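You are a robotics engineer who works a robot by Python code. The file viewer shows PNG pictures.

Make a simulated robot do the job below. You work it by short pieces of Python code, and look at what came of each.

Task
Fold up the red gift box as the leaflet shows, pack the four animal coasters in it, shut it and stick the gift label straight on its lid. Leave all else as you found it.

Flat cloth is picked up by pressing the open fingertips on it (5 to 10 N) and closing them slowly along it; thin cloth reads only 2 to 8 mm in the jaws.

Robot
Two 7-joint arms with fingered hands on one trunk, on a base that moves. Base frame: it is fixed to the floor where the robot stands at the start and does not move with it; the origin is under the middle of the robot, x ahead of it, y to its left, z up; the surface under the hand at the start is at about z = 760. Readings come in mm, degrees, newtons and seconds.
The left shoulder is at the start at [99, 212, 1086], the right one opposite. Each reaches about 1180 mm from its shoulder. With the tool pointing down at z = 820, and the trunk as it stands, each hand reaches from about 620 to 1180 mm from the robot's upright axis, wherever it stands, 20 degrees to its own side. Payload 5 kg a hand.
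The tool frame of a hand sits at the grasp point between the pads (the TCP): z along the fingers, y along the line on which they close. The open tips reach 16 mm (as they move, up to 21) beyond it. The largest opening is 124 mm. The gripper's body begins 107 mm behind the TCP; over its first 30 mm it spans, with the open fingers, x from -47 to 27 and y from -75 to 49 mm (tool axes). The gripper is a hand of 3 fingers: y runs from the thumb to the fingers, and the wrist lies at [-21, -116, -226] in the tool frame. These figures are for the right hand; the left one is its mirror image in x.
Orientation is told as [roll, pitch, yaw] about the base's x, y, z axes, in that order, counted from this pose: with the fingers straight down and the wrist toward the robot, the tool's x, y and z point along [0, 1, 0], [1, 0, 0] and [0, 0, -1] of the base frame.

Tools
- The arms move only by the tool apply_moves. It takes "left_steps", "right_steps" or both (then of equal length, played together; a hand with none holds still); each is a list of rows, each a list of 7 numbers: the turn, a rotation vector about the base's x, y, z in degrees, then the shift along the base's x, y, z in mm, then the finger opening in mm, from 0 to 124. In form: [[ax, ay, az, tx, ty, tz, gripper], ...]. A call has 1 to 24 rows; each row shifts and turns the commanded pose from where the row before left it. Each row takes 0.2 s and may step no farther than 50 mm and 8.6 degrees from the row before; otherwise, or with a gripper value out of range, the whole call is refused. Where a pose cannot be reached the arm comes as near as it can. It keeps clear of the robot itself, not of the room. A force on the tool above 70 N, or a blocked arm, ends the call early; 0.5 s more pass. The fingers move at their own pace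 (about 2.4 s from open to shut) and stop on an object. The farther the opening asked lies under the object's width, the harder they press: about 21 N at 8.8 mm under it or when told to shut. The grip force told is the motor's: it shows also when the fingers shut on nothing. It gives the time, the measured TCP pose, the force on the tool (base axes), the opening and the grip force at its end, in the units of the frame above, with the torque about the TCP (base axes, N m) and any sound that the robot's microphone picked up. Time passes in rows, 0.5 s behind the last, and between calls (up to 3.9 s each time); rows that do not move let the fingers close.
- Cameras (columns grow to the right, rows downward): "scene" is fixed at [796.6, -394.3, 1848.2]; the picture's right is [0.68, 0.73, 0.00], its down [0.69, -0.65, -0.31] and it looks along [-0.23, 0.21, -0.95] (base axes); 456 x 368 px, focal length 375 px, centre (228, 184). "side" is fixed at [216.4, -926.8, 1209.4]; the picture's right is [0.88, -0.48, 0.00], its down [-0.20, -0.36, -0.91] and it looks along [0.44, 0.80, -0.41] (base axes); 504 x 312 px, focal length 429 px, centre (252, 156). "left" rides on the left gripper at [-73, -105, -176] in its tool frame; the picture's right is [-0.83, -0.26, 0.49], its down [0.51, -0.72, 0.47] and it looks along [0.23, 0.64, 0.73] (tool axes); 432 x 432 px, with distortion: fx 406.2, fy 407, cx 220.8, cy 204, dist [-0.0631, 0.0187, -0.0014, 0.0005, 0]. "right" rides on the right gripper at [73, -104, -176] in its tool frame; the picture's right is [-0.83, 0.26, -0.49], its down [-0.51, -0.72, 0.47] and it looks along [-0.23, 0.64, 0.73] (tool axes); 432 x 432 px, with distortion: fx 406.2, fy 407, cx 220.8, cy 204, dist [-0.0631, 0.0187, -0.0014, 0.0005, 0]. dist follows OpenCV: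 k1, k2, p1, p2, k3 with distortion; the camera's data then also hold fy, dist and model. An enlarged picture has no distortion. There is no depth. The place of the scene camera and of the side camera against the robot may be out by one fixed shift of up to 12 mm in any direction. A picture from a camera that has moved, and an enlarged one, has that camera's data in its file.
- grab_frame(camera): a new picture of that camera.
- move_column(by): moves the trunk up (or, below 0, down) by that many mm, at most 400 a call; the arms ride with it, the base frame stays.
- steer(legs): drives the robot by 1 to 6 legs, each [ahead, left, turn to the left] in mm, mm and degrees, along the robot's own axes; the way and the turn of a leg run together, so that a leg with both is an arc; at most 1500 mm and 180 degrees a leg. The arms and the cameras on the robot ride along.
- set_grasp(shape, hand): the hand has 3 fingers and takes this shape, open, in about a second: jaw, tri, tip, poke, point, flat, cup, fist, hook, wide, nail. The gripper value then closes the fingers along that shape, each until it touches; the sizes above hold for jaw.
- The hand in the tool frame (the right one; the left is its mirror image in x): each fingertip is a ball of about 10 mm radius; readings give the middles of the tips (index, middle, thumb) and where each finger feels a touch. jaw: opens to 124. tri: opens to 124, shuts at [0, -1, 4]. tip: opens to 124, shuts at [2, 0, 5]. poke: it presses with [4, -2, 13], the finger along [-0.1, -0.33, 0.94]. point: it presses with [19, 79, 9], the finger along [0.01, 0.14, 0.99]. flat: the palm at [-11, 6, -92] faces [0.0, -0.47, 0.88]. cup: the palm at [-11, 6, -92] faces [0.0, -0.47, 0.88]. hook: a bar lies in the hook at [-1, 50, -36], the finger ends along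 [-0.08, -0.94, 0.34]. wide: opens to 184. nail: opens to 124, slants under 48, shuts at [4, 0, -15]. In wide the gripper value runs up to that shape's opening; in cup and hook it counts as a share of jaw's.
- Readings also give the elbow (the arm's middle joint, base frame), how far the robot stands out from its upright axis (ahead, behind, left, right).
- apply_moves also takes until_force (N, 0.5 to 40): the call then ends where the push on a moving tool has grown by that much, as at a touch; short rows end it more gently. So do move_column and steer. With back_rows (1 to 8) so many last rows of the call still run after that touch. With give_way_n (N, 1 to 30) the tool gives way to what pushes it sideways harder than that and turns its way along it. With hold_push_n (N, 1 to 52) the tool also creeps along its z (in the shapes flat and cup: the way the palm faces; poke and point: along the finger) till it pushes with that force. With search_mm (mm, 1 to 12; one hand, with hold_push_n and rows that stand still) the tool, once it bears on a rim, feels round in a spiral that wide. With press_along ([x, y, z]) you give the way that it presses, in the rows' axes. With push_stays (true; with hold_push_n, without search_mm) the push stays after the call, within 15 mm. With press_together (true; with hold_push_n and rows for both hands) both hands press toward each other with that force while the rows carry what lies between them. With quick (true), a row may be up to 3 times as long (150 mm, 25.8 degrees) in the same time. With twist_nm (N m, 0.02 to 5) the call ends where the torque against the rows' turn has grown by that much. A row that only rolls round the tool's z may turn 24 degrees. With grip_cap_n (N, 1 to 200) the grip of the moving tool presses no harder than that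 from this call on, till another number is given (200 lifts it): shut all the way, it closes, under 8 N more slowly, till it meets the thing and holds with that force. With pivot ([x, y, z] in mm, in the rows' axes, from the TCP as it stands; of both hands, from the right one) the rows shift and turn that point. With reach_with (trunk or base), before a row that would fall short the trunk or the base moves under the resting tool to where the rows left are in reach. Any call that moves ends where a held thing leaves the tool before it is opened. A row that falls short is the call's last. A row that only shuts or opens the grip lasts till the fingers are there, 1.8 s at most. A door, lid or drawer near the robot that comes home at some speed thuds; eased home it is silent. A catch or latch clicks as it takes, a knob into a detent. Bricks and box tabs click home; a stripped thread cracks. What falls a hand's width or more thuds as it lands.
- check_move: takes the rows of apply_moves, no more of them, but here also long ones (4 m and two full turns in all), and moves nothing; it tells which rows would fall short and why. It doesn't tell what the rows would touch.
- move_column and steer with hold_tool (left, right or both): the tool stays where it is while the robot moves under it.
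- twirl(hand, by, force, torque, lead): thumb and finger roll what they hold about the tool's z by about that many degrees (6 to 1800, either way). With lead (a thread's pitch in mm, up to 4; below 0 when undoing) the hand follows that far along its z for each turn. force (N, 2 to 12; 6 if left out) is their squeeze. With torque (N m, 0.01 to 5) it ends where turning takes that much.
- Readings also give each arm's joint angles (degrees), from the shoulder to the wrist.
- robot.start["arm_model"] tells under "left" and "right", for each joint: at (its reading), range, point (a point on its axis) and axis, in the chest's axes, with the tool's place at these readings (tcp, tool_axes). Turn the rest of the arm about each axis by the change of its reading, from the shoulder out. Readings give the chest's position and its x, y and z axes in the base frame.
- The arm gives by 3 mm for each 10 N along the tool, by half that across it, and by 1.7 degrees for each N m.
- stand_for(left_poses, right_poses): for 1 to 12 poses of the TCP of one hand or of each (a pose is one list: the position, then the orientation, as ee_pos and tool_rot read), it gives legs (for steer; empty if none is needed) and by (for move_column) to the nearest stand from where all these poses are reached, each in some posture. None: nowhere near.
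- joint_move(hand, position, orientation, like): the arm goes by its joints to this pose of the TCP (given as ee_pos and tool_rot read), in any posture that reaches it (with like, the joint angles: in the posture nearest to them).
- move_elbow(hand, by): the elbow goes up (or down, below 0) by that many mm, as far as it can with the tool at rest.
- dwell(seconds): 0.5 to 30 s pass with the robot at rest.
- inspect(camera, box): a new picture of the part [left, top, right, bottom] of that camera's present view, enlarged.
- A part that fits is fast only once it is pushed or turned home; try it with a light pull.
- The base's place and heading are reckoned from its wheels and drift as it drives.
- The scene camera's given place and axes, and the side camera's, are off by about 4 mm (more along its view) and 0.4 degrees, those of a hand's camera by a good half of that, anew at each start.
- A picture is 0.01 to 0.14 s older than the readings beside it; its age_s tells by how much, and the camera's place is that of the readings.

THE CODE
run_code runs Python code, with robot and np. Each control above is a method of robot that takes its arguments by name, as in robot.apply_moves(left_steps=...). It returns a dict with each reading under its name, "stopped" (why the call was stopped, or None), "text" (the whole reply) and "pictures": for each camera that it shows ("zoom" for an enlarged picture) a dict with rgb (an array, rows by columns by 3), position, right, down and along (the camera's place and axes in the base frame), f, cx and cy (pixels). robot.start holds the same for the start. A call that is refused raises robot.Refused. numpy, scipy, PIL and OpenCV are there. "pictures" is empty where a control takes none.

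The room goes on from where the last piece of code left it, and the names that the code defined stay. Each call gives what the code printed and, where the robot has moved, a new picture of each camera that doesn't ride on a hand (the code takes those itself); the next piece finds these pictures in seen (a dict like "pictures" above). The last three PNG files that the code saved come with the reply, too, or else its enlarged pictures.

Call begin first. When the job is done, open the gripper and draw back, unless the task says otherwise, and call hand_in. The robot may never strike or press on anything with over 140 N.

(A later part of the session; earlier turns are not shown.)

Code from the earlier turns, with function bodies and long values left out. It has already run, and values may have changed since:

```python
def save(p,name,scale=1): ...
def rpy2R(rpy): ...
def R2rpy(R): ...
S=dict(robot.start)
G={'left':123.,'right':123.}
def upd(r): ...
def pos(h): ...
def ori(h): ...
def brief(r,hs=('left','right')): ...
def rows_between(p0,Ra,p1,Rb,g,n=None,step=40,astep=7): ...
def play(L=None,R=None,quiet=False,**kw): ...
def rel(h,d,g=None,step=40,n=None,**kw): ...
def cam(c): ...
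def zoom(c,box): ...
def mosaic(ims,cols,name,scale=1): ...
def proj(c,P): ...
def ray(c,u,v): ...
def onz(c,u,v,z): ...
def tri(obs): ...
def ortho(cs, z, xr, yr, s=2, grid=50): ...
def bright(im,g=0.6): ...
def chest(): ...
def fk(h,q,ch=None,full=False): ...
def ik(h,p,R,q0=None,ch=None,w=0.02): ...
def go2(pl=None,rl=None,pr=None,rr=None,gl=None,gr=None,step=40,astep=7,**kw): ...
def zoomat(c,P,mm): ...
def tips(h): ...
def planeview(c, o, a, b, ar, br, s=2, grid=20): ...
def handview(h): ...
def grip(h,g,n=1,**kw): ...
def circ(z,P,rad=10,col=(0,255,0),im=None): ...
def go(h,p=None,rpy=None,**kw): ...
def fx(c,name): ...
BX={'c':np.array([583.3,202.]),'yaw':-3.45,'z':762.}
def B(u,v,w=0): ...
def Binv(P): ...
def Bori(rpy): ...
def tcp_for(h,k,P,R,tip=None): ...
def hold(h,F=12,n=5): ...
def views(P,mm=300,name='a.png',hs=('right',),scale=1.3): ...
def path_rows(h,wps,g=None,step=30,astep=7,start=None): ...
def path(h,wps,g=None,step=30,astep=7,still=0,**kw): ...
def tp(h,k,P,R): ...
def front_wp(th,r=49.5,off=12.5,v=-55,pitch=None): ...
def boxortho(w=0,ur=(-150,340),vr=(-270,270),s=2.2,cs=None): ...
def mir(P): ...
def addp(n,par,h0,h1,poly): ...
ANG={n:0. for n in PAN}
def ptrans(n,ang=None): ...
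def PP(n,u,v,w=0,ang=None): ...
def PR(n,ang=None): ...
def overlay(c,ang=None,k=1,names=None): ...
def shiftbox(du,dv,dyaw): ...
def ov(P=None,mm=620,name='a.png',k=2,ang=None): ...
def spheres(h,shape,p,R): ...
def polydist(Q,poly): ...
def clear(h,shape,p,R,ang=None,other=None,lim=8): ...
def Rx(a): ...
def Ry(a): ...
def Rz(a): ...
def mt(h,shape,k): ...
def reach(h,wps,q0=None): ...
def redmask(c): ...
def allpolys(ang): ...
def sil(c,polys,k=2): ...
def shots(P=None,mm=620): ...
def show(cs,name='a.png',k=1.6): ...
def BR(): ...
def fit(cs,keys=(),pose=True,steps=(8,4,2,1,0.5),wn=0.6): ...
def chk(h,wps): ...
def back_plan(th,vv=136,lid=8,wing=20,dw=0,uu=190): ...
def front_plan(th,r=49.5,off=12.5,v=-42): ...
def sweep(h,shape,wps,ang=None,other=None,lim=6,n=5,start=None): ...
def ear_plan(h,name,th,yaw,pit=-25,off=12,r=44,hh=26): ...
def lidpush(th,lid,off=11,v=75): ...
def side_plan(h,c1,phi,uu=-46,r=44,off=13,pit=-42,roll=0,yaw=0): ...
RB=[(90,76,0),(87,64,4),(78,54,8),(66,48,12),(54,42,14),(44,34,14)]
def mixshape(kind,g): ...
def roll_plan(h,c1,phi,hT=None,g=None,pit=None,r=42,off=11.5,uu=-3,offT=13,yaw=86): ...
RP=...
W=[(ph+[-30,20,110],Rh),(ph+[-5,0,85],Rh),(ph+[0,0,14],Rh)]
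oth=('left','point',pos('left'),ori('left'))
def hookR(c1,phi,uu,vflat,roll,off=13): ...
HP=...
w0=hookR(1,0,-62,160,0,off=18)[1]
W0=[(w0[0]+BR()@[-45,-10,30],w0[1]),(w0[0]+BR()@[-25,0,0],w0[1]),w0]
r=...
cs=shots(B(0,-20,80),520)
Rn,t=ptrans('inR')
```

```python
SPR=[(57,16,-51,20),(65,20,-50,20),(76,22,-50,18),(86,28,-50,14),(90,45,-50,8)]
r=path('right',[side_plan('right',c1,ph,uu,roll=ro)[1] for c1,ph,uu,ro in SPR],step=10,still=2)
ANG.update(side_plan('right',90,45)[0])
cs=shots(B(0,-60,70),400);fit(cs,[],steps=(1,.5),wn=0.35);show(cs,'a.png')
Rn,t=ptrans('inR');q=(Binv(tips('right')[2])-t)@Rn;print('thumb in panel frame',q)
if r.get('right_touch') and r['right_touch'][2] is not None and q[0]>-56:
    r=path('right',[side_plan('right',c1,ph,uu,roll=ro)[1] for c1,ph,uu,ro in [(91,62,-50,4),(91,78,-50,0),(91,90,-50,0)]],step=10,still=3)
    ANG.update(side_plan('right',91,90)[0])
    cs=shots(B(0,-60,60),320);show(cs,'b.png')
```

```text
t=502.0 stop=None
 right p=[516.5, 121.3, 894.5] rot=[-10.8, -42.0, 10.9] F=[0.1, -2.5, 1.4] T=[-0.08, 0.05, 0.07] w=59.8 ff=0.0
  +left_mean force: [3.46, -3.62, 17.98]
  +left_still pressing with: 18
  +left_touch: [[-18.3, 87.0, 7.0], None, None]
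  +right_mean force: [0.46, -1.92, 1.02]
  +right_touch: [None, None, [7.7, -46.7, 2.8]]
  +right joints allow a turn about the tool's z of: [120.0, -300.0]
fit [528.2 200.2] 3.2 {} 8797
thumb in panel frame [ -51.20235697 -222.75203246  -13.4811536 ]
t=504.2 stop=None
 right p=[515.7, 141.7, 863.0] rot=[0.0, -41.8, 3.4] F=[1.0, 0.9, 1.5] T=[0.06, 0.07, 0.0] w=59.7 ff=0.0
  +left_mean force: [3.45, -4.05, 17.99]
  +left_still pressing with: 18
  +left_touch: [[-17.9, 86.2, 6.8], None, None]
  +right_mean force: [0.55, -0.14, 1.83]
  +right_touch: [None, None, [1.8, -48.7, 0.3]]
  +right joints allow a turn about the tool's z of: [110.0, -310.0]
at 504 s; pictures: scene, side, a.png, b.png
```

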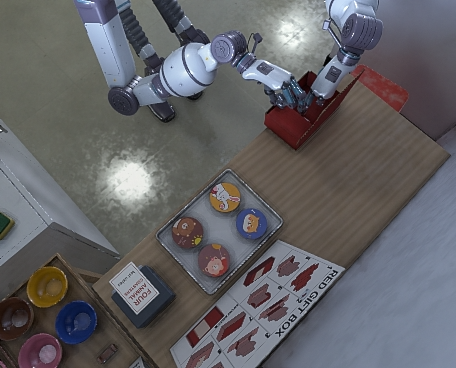

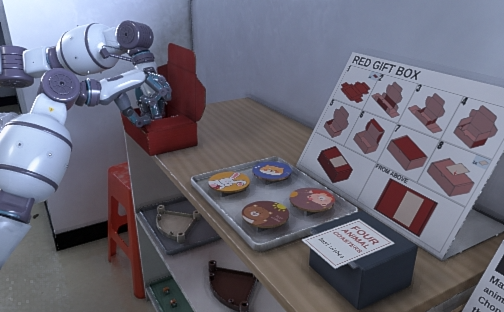

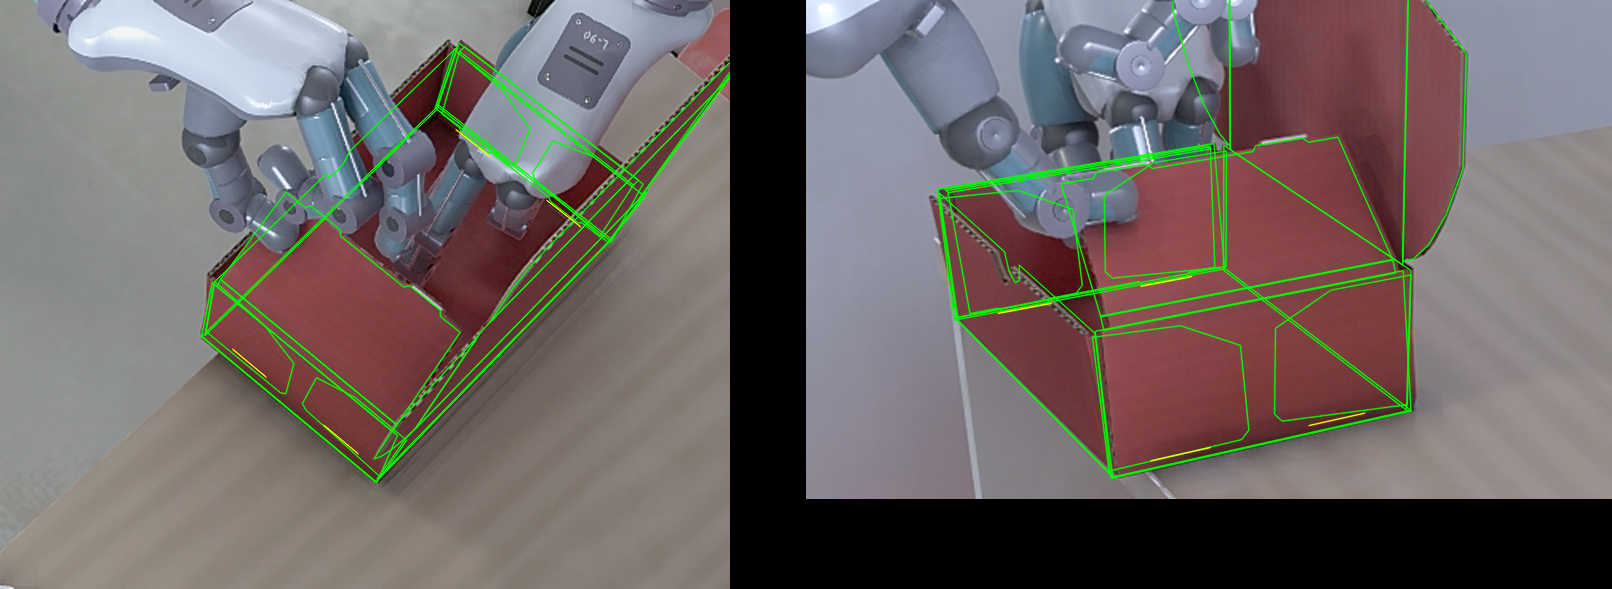

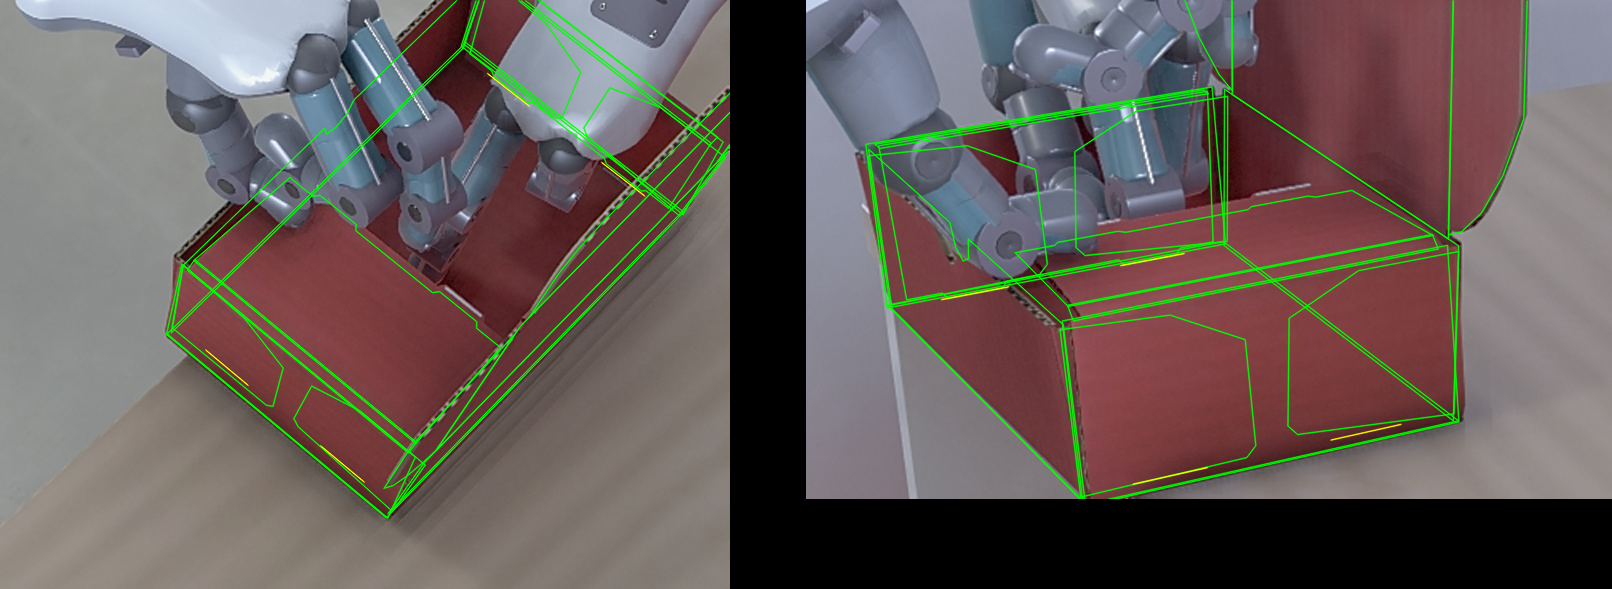

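```python
W=[side_plan('right',c1,ph,-50,roll=ro)[1] for c1,ph,ro in RB];w=W[-1];W+=[(w[0]+BR()@[-40,-20,10],w[1])]
r=path('right',W,step=12,quiet=True)
go('right',[470,-80,900],[0,-36,45],quiet=True)
upd(robot.set_grasp(shape='jaw',hand='right'));G['right']=50;grip('right',50,3,quiet=True)
ANG.update(outR=66,topR=24,inR=21,feR=79,beR=79)
cs=shots(B(0,-40,80),460);fit(cs,['outR','topR'],steps=(2,1,.5),wn=0.35);show(cs,'a.png')
oth=('left','point',pos('left'),ori('left'))
for q in RP: q['yaw']=88
for q in RP[::2]:
    a,w,pit=roll_plan('right',**q);print(q['c1'],q['phi'],round(w[2]),round(pit),clear('right',mixshape('jaw',w[2]),w[0],w[1],a,oth,lim=6))
w0=roll_plan('right',**RP[0])[1]
W0=[(w0[0]+BR()@[-20,-60,30],Bori([0,-36,72]),50),(w0[0]+BR()@[0,-25,8],w0[1],50),w0]
sweep('right',mixshape('jaw',50),W0,other=oth,lim=10)
chk('right',W0+[roll_plan('right',**q)[1] for q in RP[1:]]);print(reach('right',W0+[roll_plan('right',**RP[-1])[1]]))
print(fk('right',ik('right',w0[0],w0[1])[0],full=True)[2].round())
```

```text
fit [528.2 201.2] 3.2 {'outR': 61.5, 'topR': 31.5} 14361
66 45 50 -36 
73 53 50 -35 ix2/inR:0 md2/inR:0 md1/inR:1
86 74 50 -30 md2/inR:-1 ix2/inR:0
90 104 44 -20 md2/inR:-1 ix2/inR:0 th2/outR:1 th2/feR:4
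90 134 36 -7 md2/inR:-2 th2/outR:0 ix2/inR:0 th2/feR:3
90 158 24 -1 md2/inR:-2 th2/outR:0 ix2/inR:0 th2/feR:3 th1/outR:6
90 178 10 3 md2/inR:-3 ix2/inR:-1 th2/outR:-1 md2/beR:1 th2/feR:2 th1/outR:3 ix2/feR:3 md2/outR:4 th1/feR:6
  seg 2 1.0 md1/inR:9 md2/inR:10
every row is in reach
right fingertips at the last pose, as now bent (base frame): [[520.0, 130.0, 782.0], [544.0, 131.0, 782.0], [531.0, 60.0, 788.0]]
(['e0 m46 el[80, -359, 844]', 'e0 m33 el[146, -317, 862]', 'e0 m35 el[148, -306, 853]', 'e0 m41 el[227, -300, 976]'], array([101.96192968,  37.28939274, -67.50838786,  88.21947799,
        95.74433183, -73.5120537 , -46.65031783]))
[[-150.   45. 1118.]
 [-150.  -38. 1117.]
 [ -69. -123. 1034.]
 [ 148. -306.  853.]
 [ 290. -286.  875.]
 [ 560. -194.  972.]
 [ 559. -142.  956.]]
at 514 s; pictures: scene, side, a.png
```

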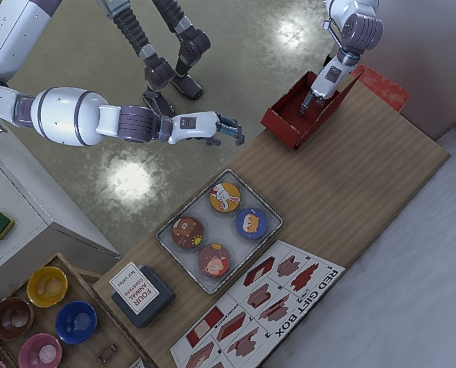

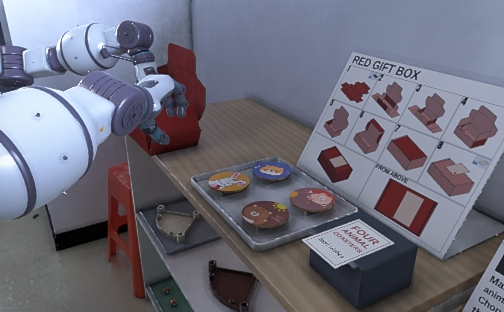

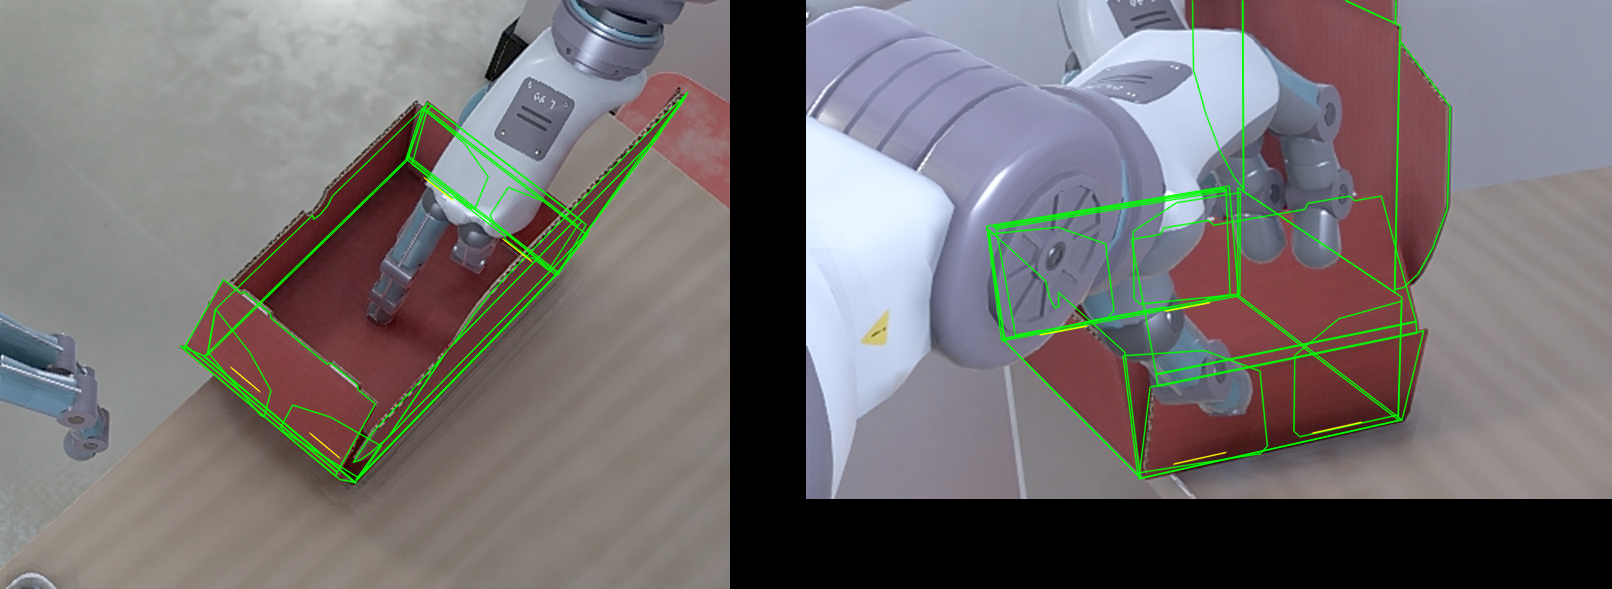

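```python
path('right',W0,step=25,quiet=True)
r=path('right',[roll_plan('right',**q,offT=14.5)[1] for q in RP[1:8]],step=12,still=3)
print(Binv(tips('right')).round(1))
for q in RP[8:11]:
    r=path('right',[roll_plan('right',**q,offT=14.5)[1]],step=6,still=3,grip_cap_n=30)
    print(Binv(tips('right')).round(1))
ANG.update(roll_plan('right',**RP[10])[0])
cs=shots(B(0,-90,40),240);show(cs,'a.png');save(bright(cam('left')),'b.png',1.6);save(bright(cam('right')),'c.png',1.6)
```

```text
t=519.9 stop=None
 right p=[528.6, 112.7, 816.6] rot=[0.1, -11.9, 91.4] F=[-0.1, -1.2, 3.4] T=[0.06, -0.05, 0.03] w=40.5 ff=0.8
  +left_mean force: [2.06, -2.95, 17.96]
  +left_still pressing with: 18
  +left_touch: [[-17.1, 86.6, 7.3], None, None]
  +right_mean force: [0.15, -1.49, 3.42]
  +right_touch: [None, [-20.4, 27.4, 14.8], [-0.2, -21.1, 5.4]]
  +right joints allow a turn about the tool's z of: [200.0, -130.0]
[[ -12.3  -58.2   55.1]
 [  11.7  -58.4   54.6]
 [  -5.6 -117.9   44.1]]
t=521.4 stop=None
 right p=[527.4, 107.4, 808.3] rot=[-0.1, -6.6, 91.0] F=[-0.4, 0.5, 2.6] T=[0.06, 0.01, 0.05] w=35.1 ff=0.1
  +left_mean force: [2.34, -2.92, 17.97]
  +left_still pressing with: 18
  +left_touch: [[-17.3, 86.4, 7.1], None, None]
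  +right_mean force: [-0.63, 0.95, 1.73]
  +right_touch: [[9.7, 19.6, 11.4], [-21.0, 25.7, 15.8], None]
  +right joints allow a turn about the tool's z of: [200.0, -130.0]
[[ -14.3  -65.6   44. ]
 [  10.9  -64.4   43.9]
 [  -7.9 -120.9   38. ]]
t=522.9 stop=None
 right p=[530.4, 105.1, 802.2] rot=[-0.2, -3.4, 91.5] F=[-0.8, -1.4, 2.5] T=[-0.01, 0.03, 0.02] w=30.0 ff=1.9
  +left_mean force: [2.61, -3.42, 17.77]
  +left_still pressing with: 18
  +left_touch: [[-17.1, 86.8, 6.4], None, None]
  +right_mean force: [-1.29, -0.59, 3.13]
  +right_touch: [[8.4, 17.0, 8.2], [-16.0, 17.9, 8.4], [0.3, -13.4, 3.7]]
  +right joints allow a turn about the tool's z of: [200.0, -130.0]
[[ -10.   -72.2   35.7]
 [  12.8  -71.3   35.6]
 [  -2.8 -119.1   35.1]]
t=524.4 stop=None
 right p=[531.4, 104.0, 795.6] rot=[0.0, -1.1, 91.0] F=[0.8, -1.7, 2.6] T=[0.02, 0.0, 0.03] w=26.3 ff=2.7
  +left_mean force: [2.25, -3.02, 18.17]
  +left_still pressing with: 18
  +left_touch: [[-16.7, 85.8, 7.1], None, None]
  +right_mean force: [0.76, -3.41, 3.54]
  +right_touch: [[8.7, 14.1, 7.7], [-15.5, 14.1, 6.5], [0.0, -10.7, 2.5]]
  +right joints allow a turn about the tool's z of: [200.0, -130.0]
[[ -10.5  -75.6   27.5]
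 [  13.9  -74.9   29. ]
 [  -3.1 -117.5   29.8]]
at 525 s; pictures: scene, side, a.png, b.png, c.png
```

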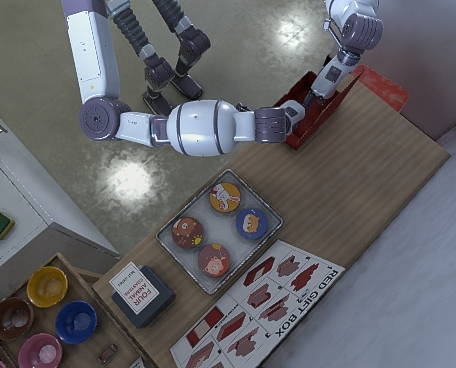

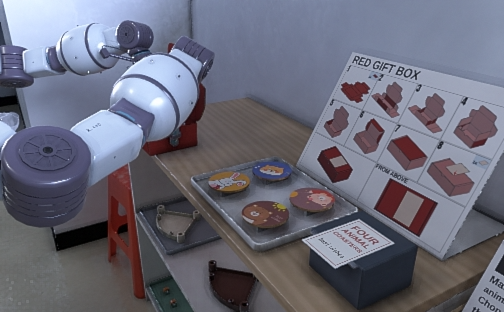

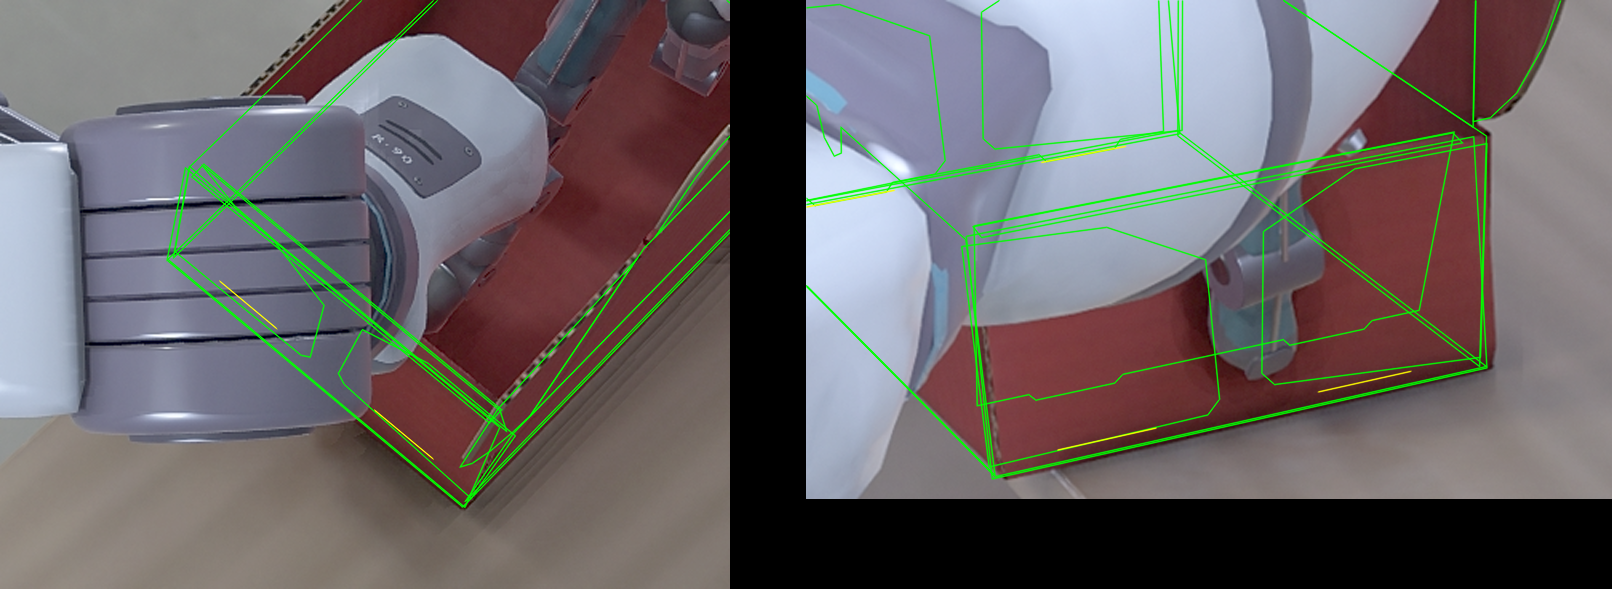

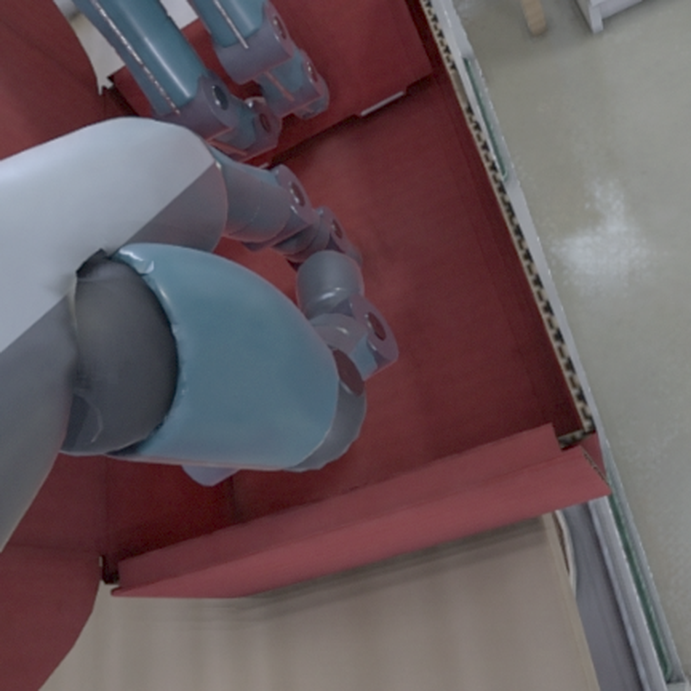

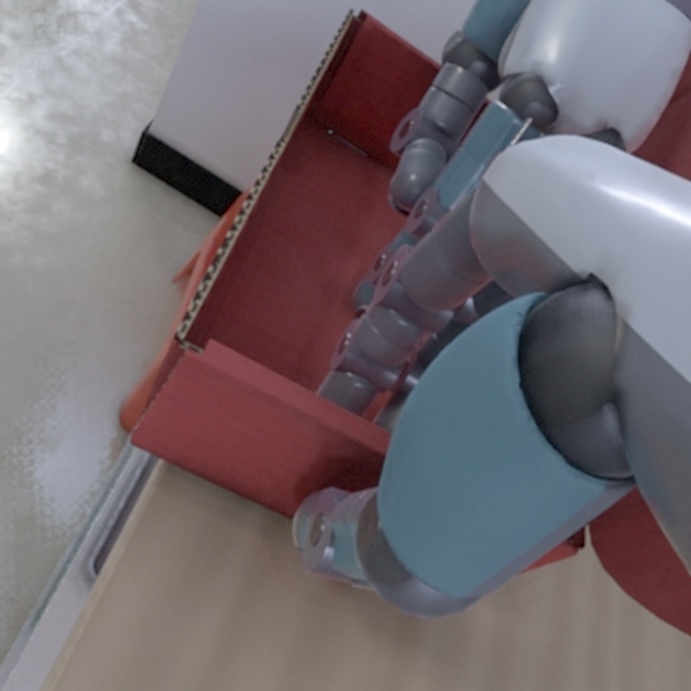

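```python
dv=BR()@np.array([0,-1.,0])
r=play(R=[[0,0,0,*(dv*0.8+[0,0,-2.5]),24]]*3+[[0,0,0,*(dv*1.0),18],[0,0,0,*(dv*1.0),12],[0,0,0,*(dv*0.7),6]]+[[0,0,0,*(dv*0.3),0]]*8+[[0]*6+[0]]*10)
print(Binv(tips('right')).round(1));print([l for l in r['text'].split('\n') if 'sound' in l or 'click' in l])
if r['right_gripper_width']>15:
    r=play(R=[[0]*6+[0]]*15);print(Binv(tips('right')).round(1));print([l for l in r['text'].split('\n') if 'sound' in l or 'click' in l])
z1=zoom('left',[130,0,290,130]);z2=zoom('right',[70,170,190,290])
mosaic([bright(z,0.5) for z in (z1,z2)],2,'a.png',1.5)
```

```text
t=529.6 stop=None
 right p=[530.9, 99.9, 789.8] rot=[0.2, -1.4, 91.1] F=[-1.7, 7.3, 6.9] T=[0.23, 0.02, 0.06] w=22.9 ff=20.7
  +left_mean force: [2.81, -4.05, 17.24]
  +left_still pressing with: 18
  +left_touch: [[-17.0, 85.9, 7.0], None, None]
  +right_mean force: [-1.61, 7.09, 6.54]
  +right_touch: [[7.9, 13.8, 6.5], [-15.9, 15.2, 5.5], [-0.2, -8.4, 1.8]]
  +right joints allow a turn about the tool's z of: [200.0, -130.0]
[[ -10.2  -81.6   23.3]
 [  12.9  -80.5   23.1]
 [  -3.7 -117.3   23.8]]
[]
t=532.7 stop=None
 right p=[530.9, 99.8, 789.6] rot=[0.2, -1.4, 91.3] F=[-1.4, 7.1, 6.1] T=[0.21, 0.08, 0.07] w=23.0 ff=20.4
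  +left_mean force: [2.73, -4.54, 17.34]
  +left_still pressing with: 18
  +left_touch: [[-16.8, 84.4, 6.9], None, None]
  +right_mean force: [-1.47, 6.98, 6.34]
  +right_touch: [[8.2, 14.3, 5.0], [-15.7, 15.1, 6.0], [-0.5, -8.0, 1.8]]
  +right joints allow a turn about the tool's z of: [200.0, -130.0]
[[ -10.3  -81.7   23.1]
 [  14.   -81.1   24. ]
 [  -3.6 -117.4   23.6]]
[]
at 533 s; pictures: scene, side, a.png
```

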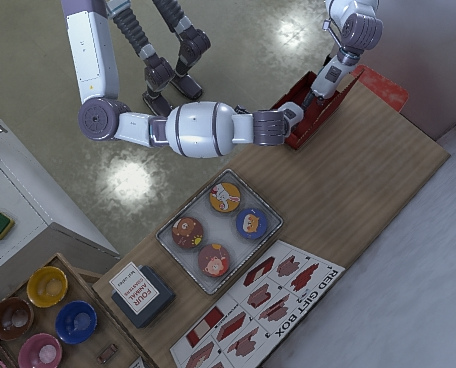

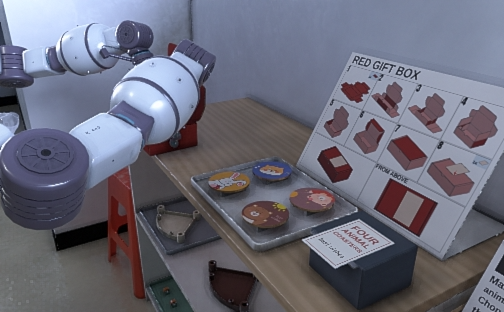

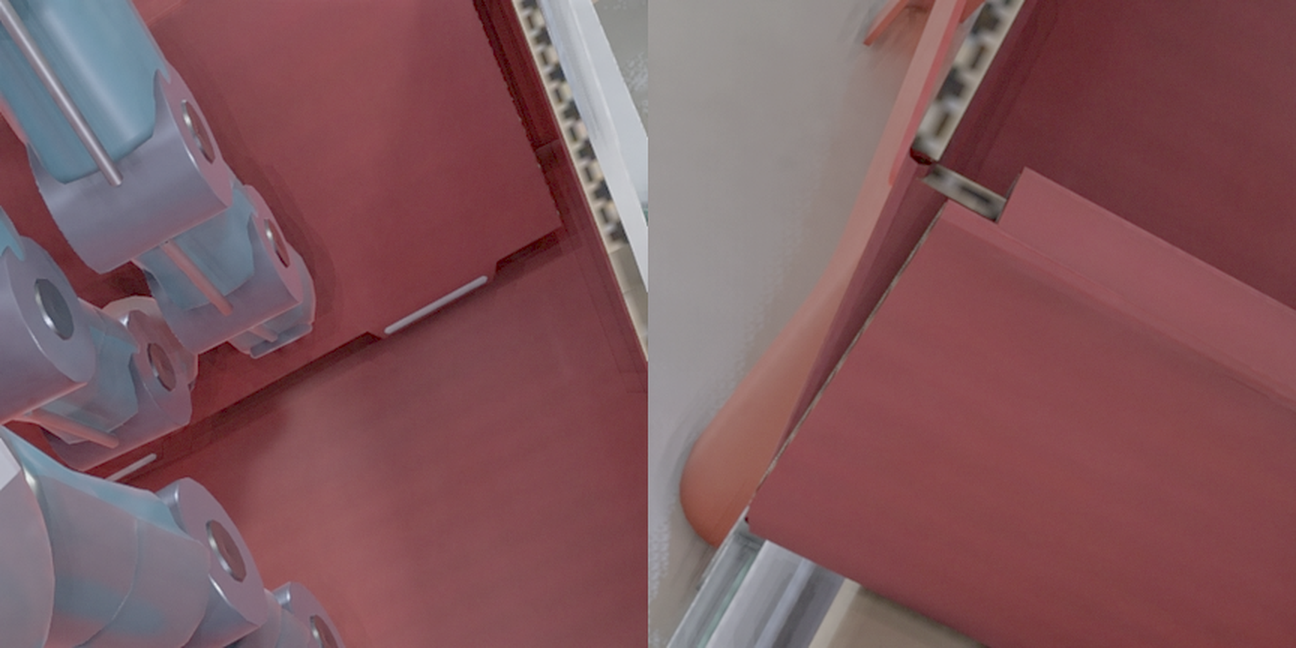

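```python
ax=BR()@np.array([1.,0,0])
r=play(R=[[*(ax*0.8),*(-dv*0.2+[0,0,0.8]),0]]*5+[[0]*6+[0]]*10)
print(Binv(tips('right')).round(1));print([l for l in r['text'].split('\n') if 'sound' in l or 'click' in l])
r=play(R=[[0]*6+[0]]*12);print(Binv(tips('right')).round(1));print([l for l in r['text'].split('\n') if 'sound' in l or 'click' in l])
z1=zoom('left',[130,0,290,130]);z2=zoom('right',[70,170,190,290])
mosaic([bright(z,0.5) for z in (z1,z2)],2,'a.png',1.5)
```

```text
t=535.8 stop=None
 right p=[529.4, 97.8, 790.1] rot=[0.5, -4.7, 91.2] F=[0.5, 3.8, 0.5] T=[0.03, 0.02, 0.02] w=20.1 ff=20.7
  +left_mean force: [1.93, -3.58, 18.19]
  +left_still pressing with: 18
  +left_touch: [[-16.7, 86.0, 7.3], None, None]
  +right_mean force: [0.31, 3.82, -0.02]
  +right_touch: [[7.9, 9.6, 3.8], [-17.1, 11.1, 2.9], [-0.1, -5.6, 1.7]]
  +right joints allow a turn about the tool's z of: [200.0, -130.0]
[[ -11.6  -85.2   24.2]
 [  12.5  -85.7   25.1]
 [  -5.5 -117.3   23.9]]
[]
t=539.4 stop=None
 right p=[529.5, 96.9, 790.7] rot=[0.5, -4.6, 91.2] F=[1.1, -2.0, 0.6] T=[-0.02, 0.05, -0.01] w=17.0 ff=20.7
  +left_mean force: [1.66, -3.03, 18.49]
  +left_still pressing with: 18
  +left_touch: [[-15.4, 85.5, 8.9], None, None]
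  +right_mean force: [0.04, 1.66, -0.04]
  +right_touch: [[7.8, 5.9, 2.4], [-14.7, 7.5, 0.7], [0.0, -3.4, 2.0]]
  +right joints allow a turn about the tool's z of: [200.0, -130.0]
[[ -13.   -90.5   26.1]
 [  11.2  -89.8   26.1]
 [  -4.9 -116.    25.2]]
[]
at 539 s; pictures: scene, side, a.png
```

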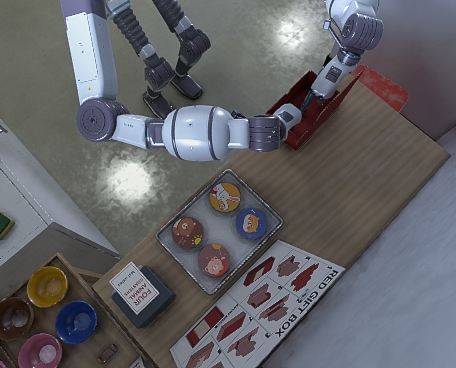

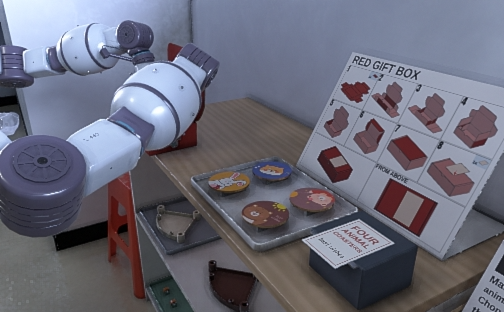

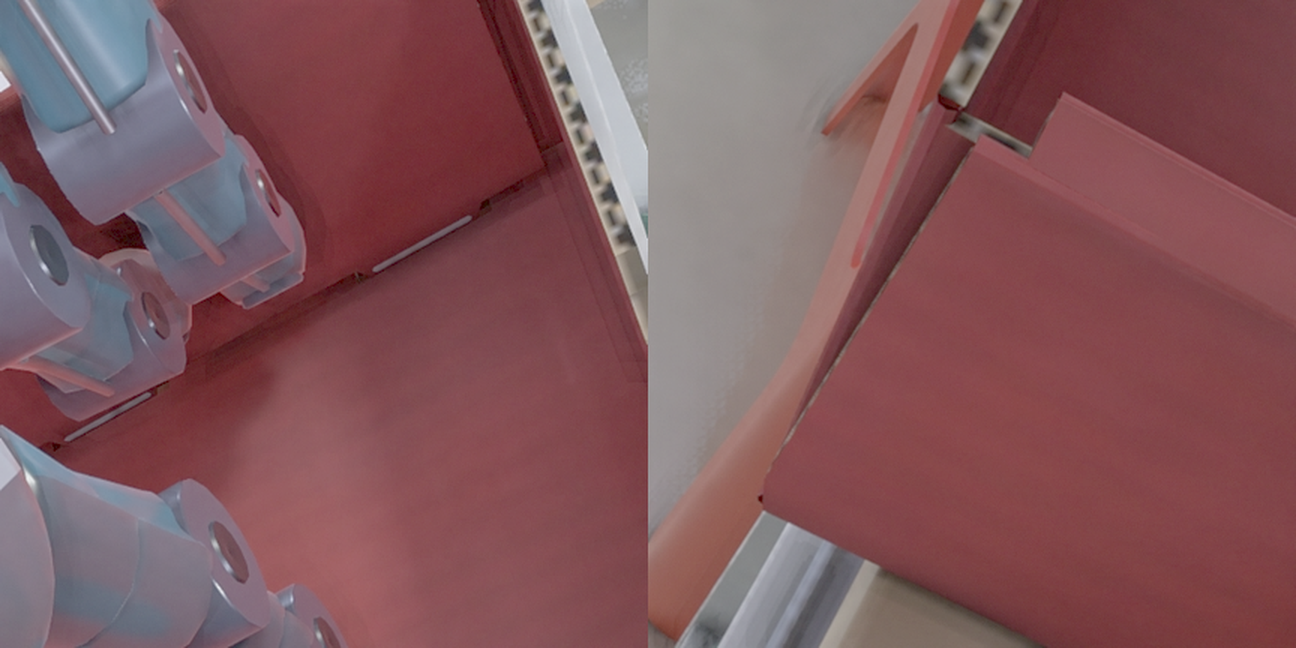

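```python
r=play(R=[[0]*6+[0]]*8);print([l for l in r['text'].split('\n') if 'sound' in l or 'click' in l],S['right_fingertips'])
r=play(R=[[0,0,0,0,0,0,24]]+[[0,0,0,*(-dv*1),36]]+[[0]*6+[36]]*3,quiet=True)
r=rel('right',[0,0,75],n=5,quiet=True)
go('right',pos('right')+[-60,-150,30],[0,-15,50],quiet=True)
ANG.update(outR=90,topR=90,inR=90,feR=90,beR=90)
save(bright(zoom('left',[100,0,330,200]),0.5),'c.png',1.6)
rel('left',[0,0,25],n=3,quiet=True)
Rl=ori('left');W=[(pos('left')+[-5,0,80],Rl),(pos('left')+[-40,70,110],Rl),([470,440,930],rpy2R([0,-15,-50]))]
sweep('left','point',W);path('left',W,step=25,quiet=True)
cs=shots(B(0,0,90),480);fit(cs,['back','lid','front','wingL','wingR'],steps=(2,1,.5));show(cs,'a.png')
mosaic([bright(c) for c in shots(B(0,0,40),330)],2,'b.png',1.7)
```

```text
t=541.2 stop=None
 right p=[528.9, 97.5, 792.0] rot=[0.5, -4.7, 91.2] F=[-2.4, -0.6, 0.6] T=[-0.03, 0.02, -0.03] w=11.5 ff=20.6
  +left_mean force: [0.93, -1.72, 19.07]
  +left_still pressing with: 18
  +left_touch: [[-15.8, 85.5, 6.2], None, None]
  +right_mean force: [-0.63, -1.31, -0.18]
  +right_touch: [[7.4, 4.6, 2.4], [-16.1, 5.8, 2.0], [-0.3, -3.7, 3.4]]
  +right joints allow a turn about the tool's z of: [200.0, -130.0]
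[] [[8.6, 12.3, 4.2], [-16.5, 14.0, 1.8], [0.1, -12.2, 2.8]]
fit [528.2 202.8] 2.2 {'back': 83.5, 'lid': 3.0, 'front': 87.6, 'wingL': -20.9, 'wingR': 3.0} 15701
at 552 s; pictures: scene, side, c.png, a.png, b.png
```

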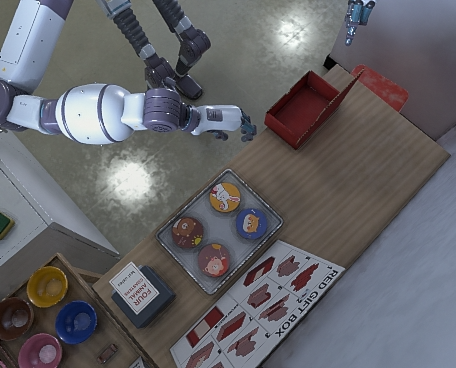

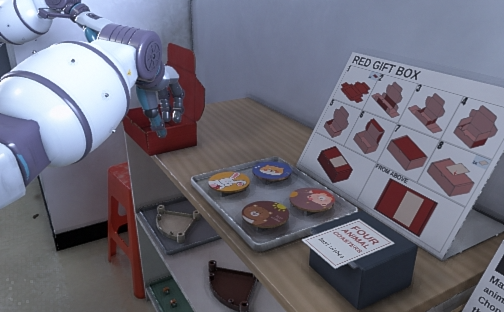

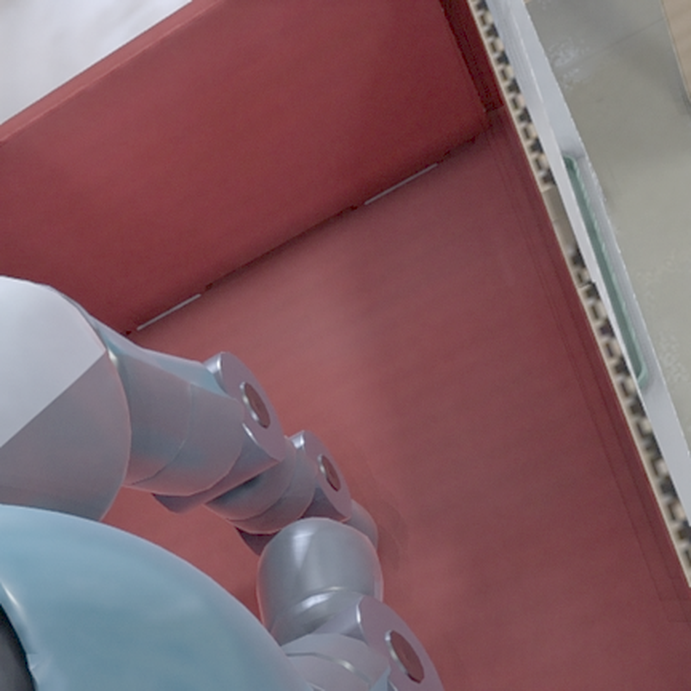

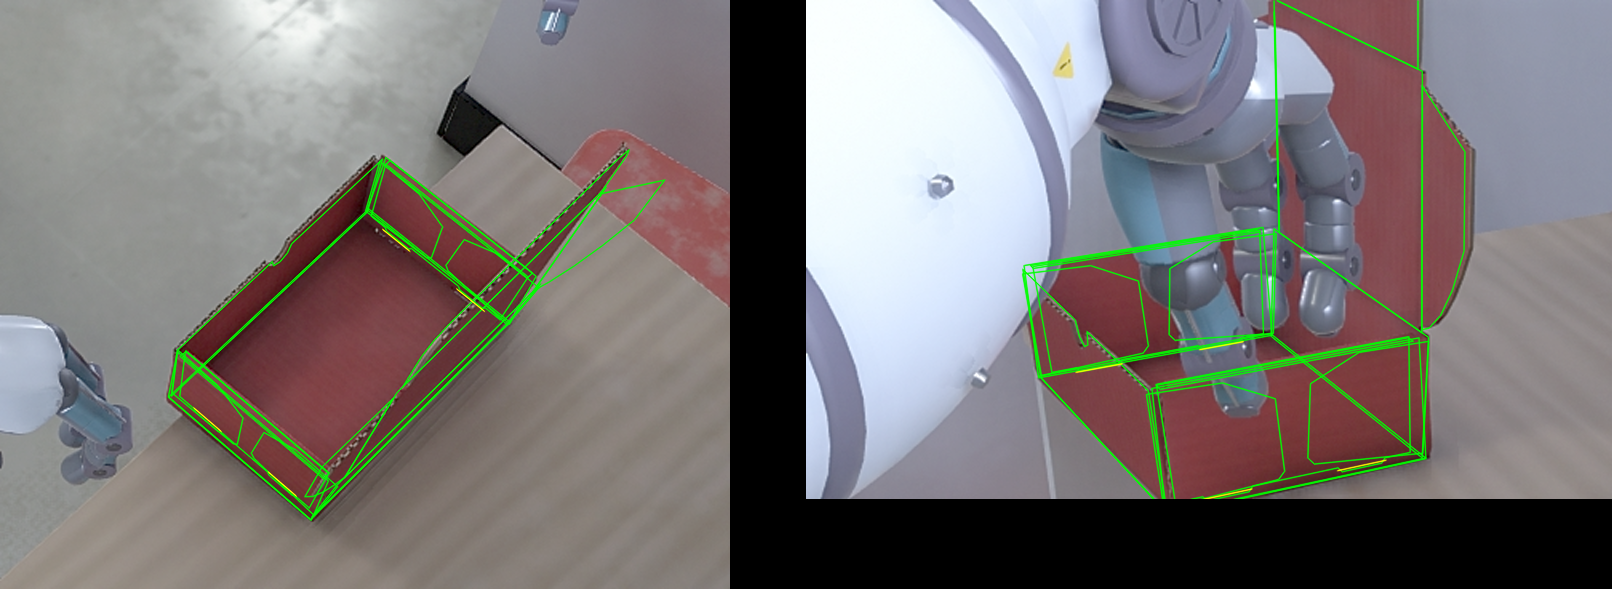

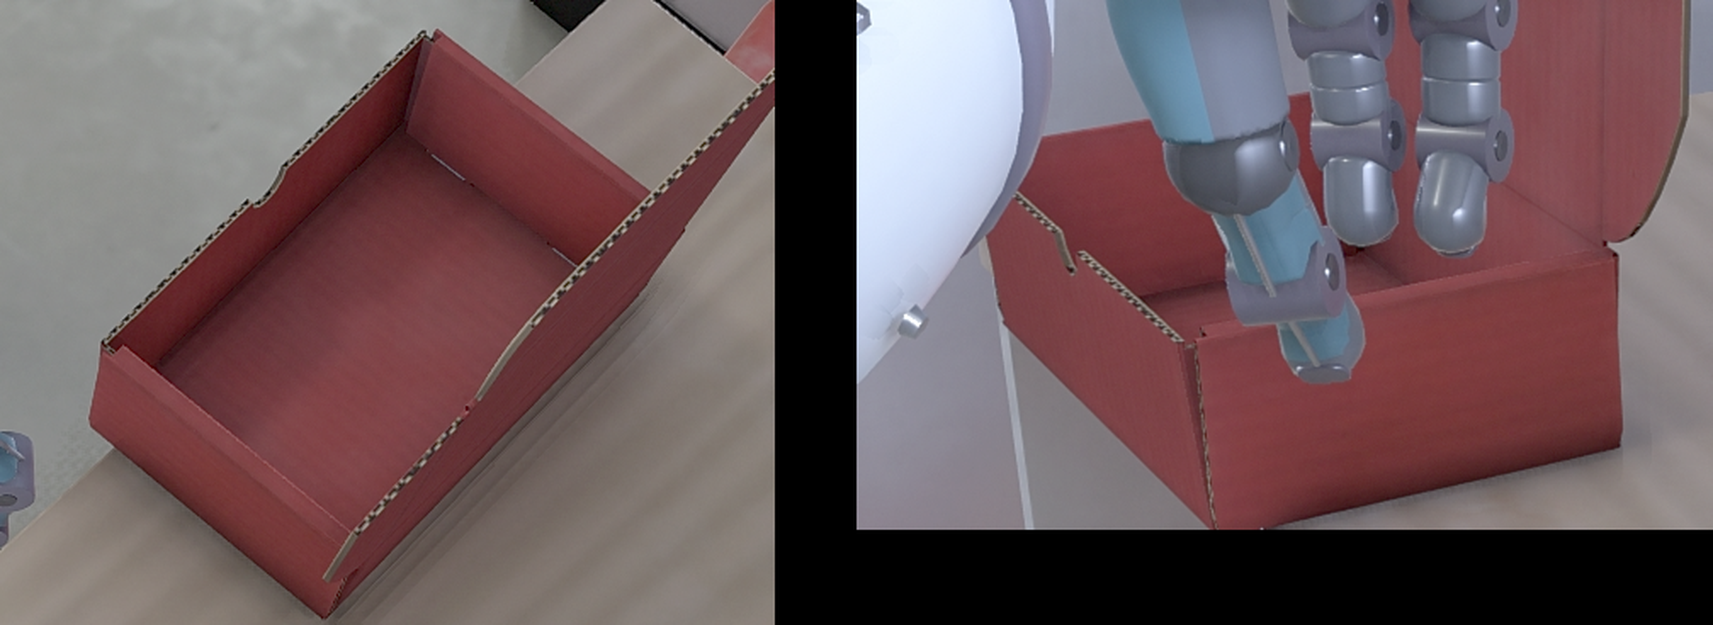

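```python
ANG.update(back=85.5,lid=0.5,wingL=8,wingR=1,front=88)
go2([470,400,860],[0,-40,-15],[470,10,860],[0,-40,15],quiet=True)
cl=cam('left');cr=cam('right')
mosaic([overlay(cl,None,1.4),overlay(cr,None,1.4)],2,'a.png')
zs=[zoomat('left',B(-63,104,58),45),zoomat('right',B(-63,-104,58),45),zoomat('scene',B(0,101,0),130),zoomat('side',B(-63,-104,58),70)]
mosaic([bright(z,0.5) for z in zs],2,'b.png',1.4)
```

```text
at 554 s; pictures: scene, side, a.png, b.png
```

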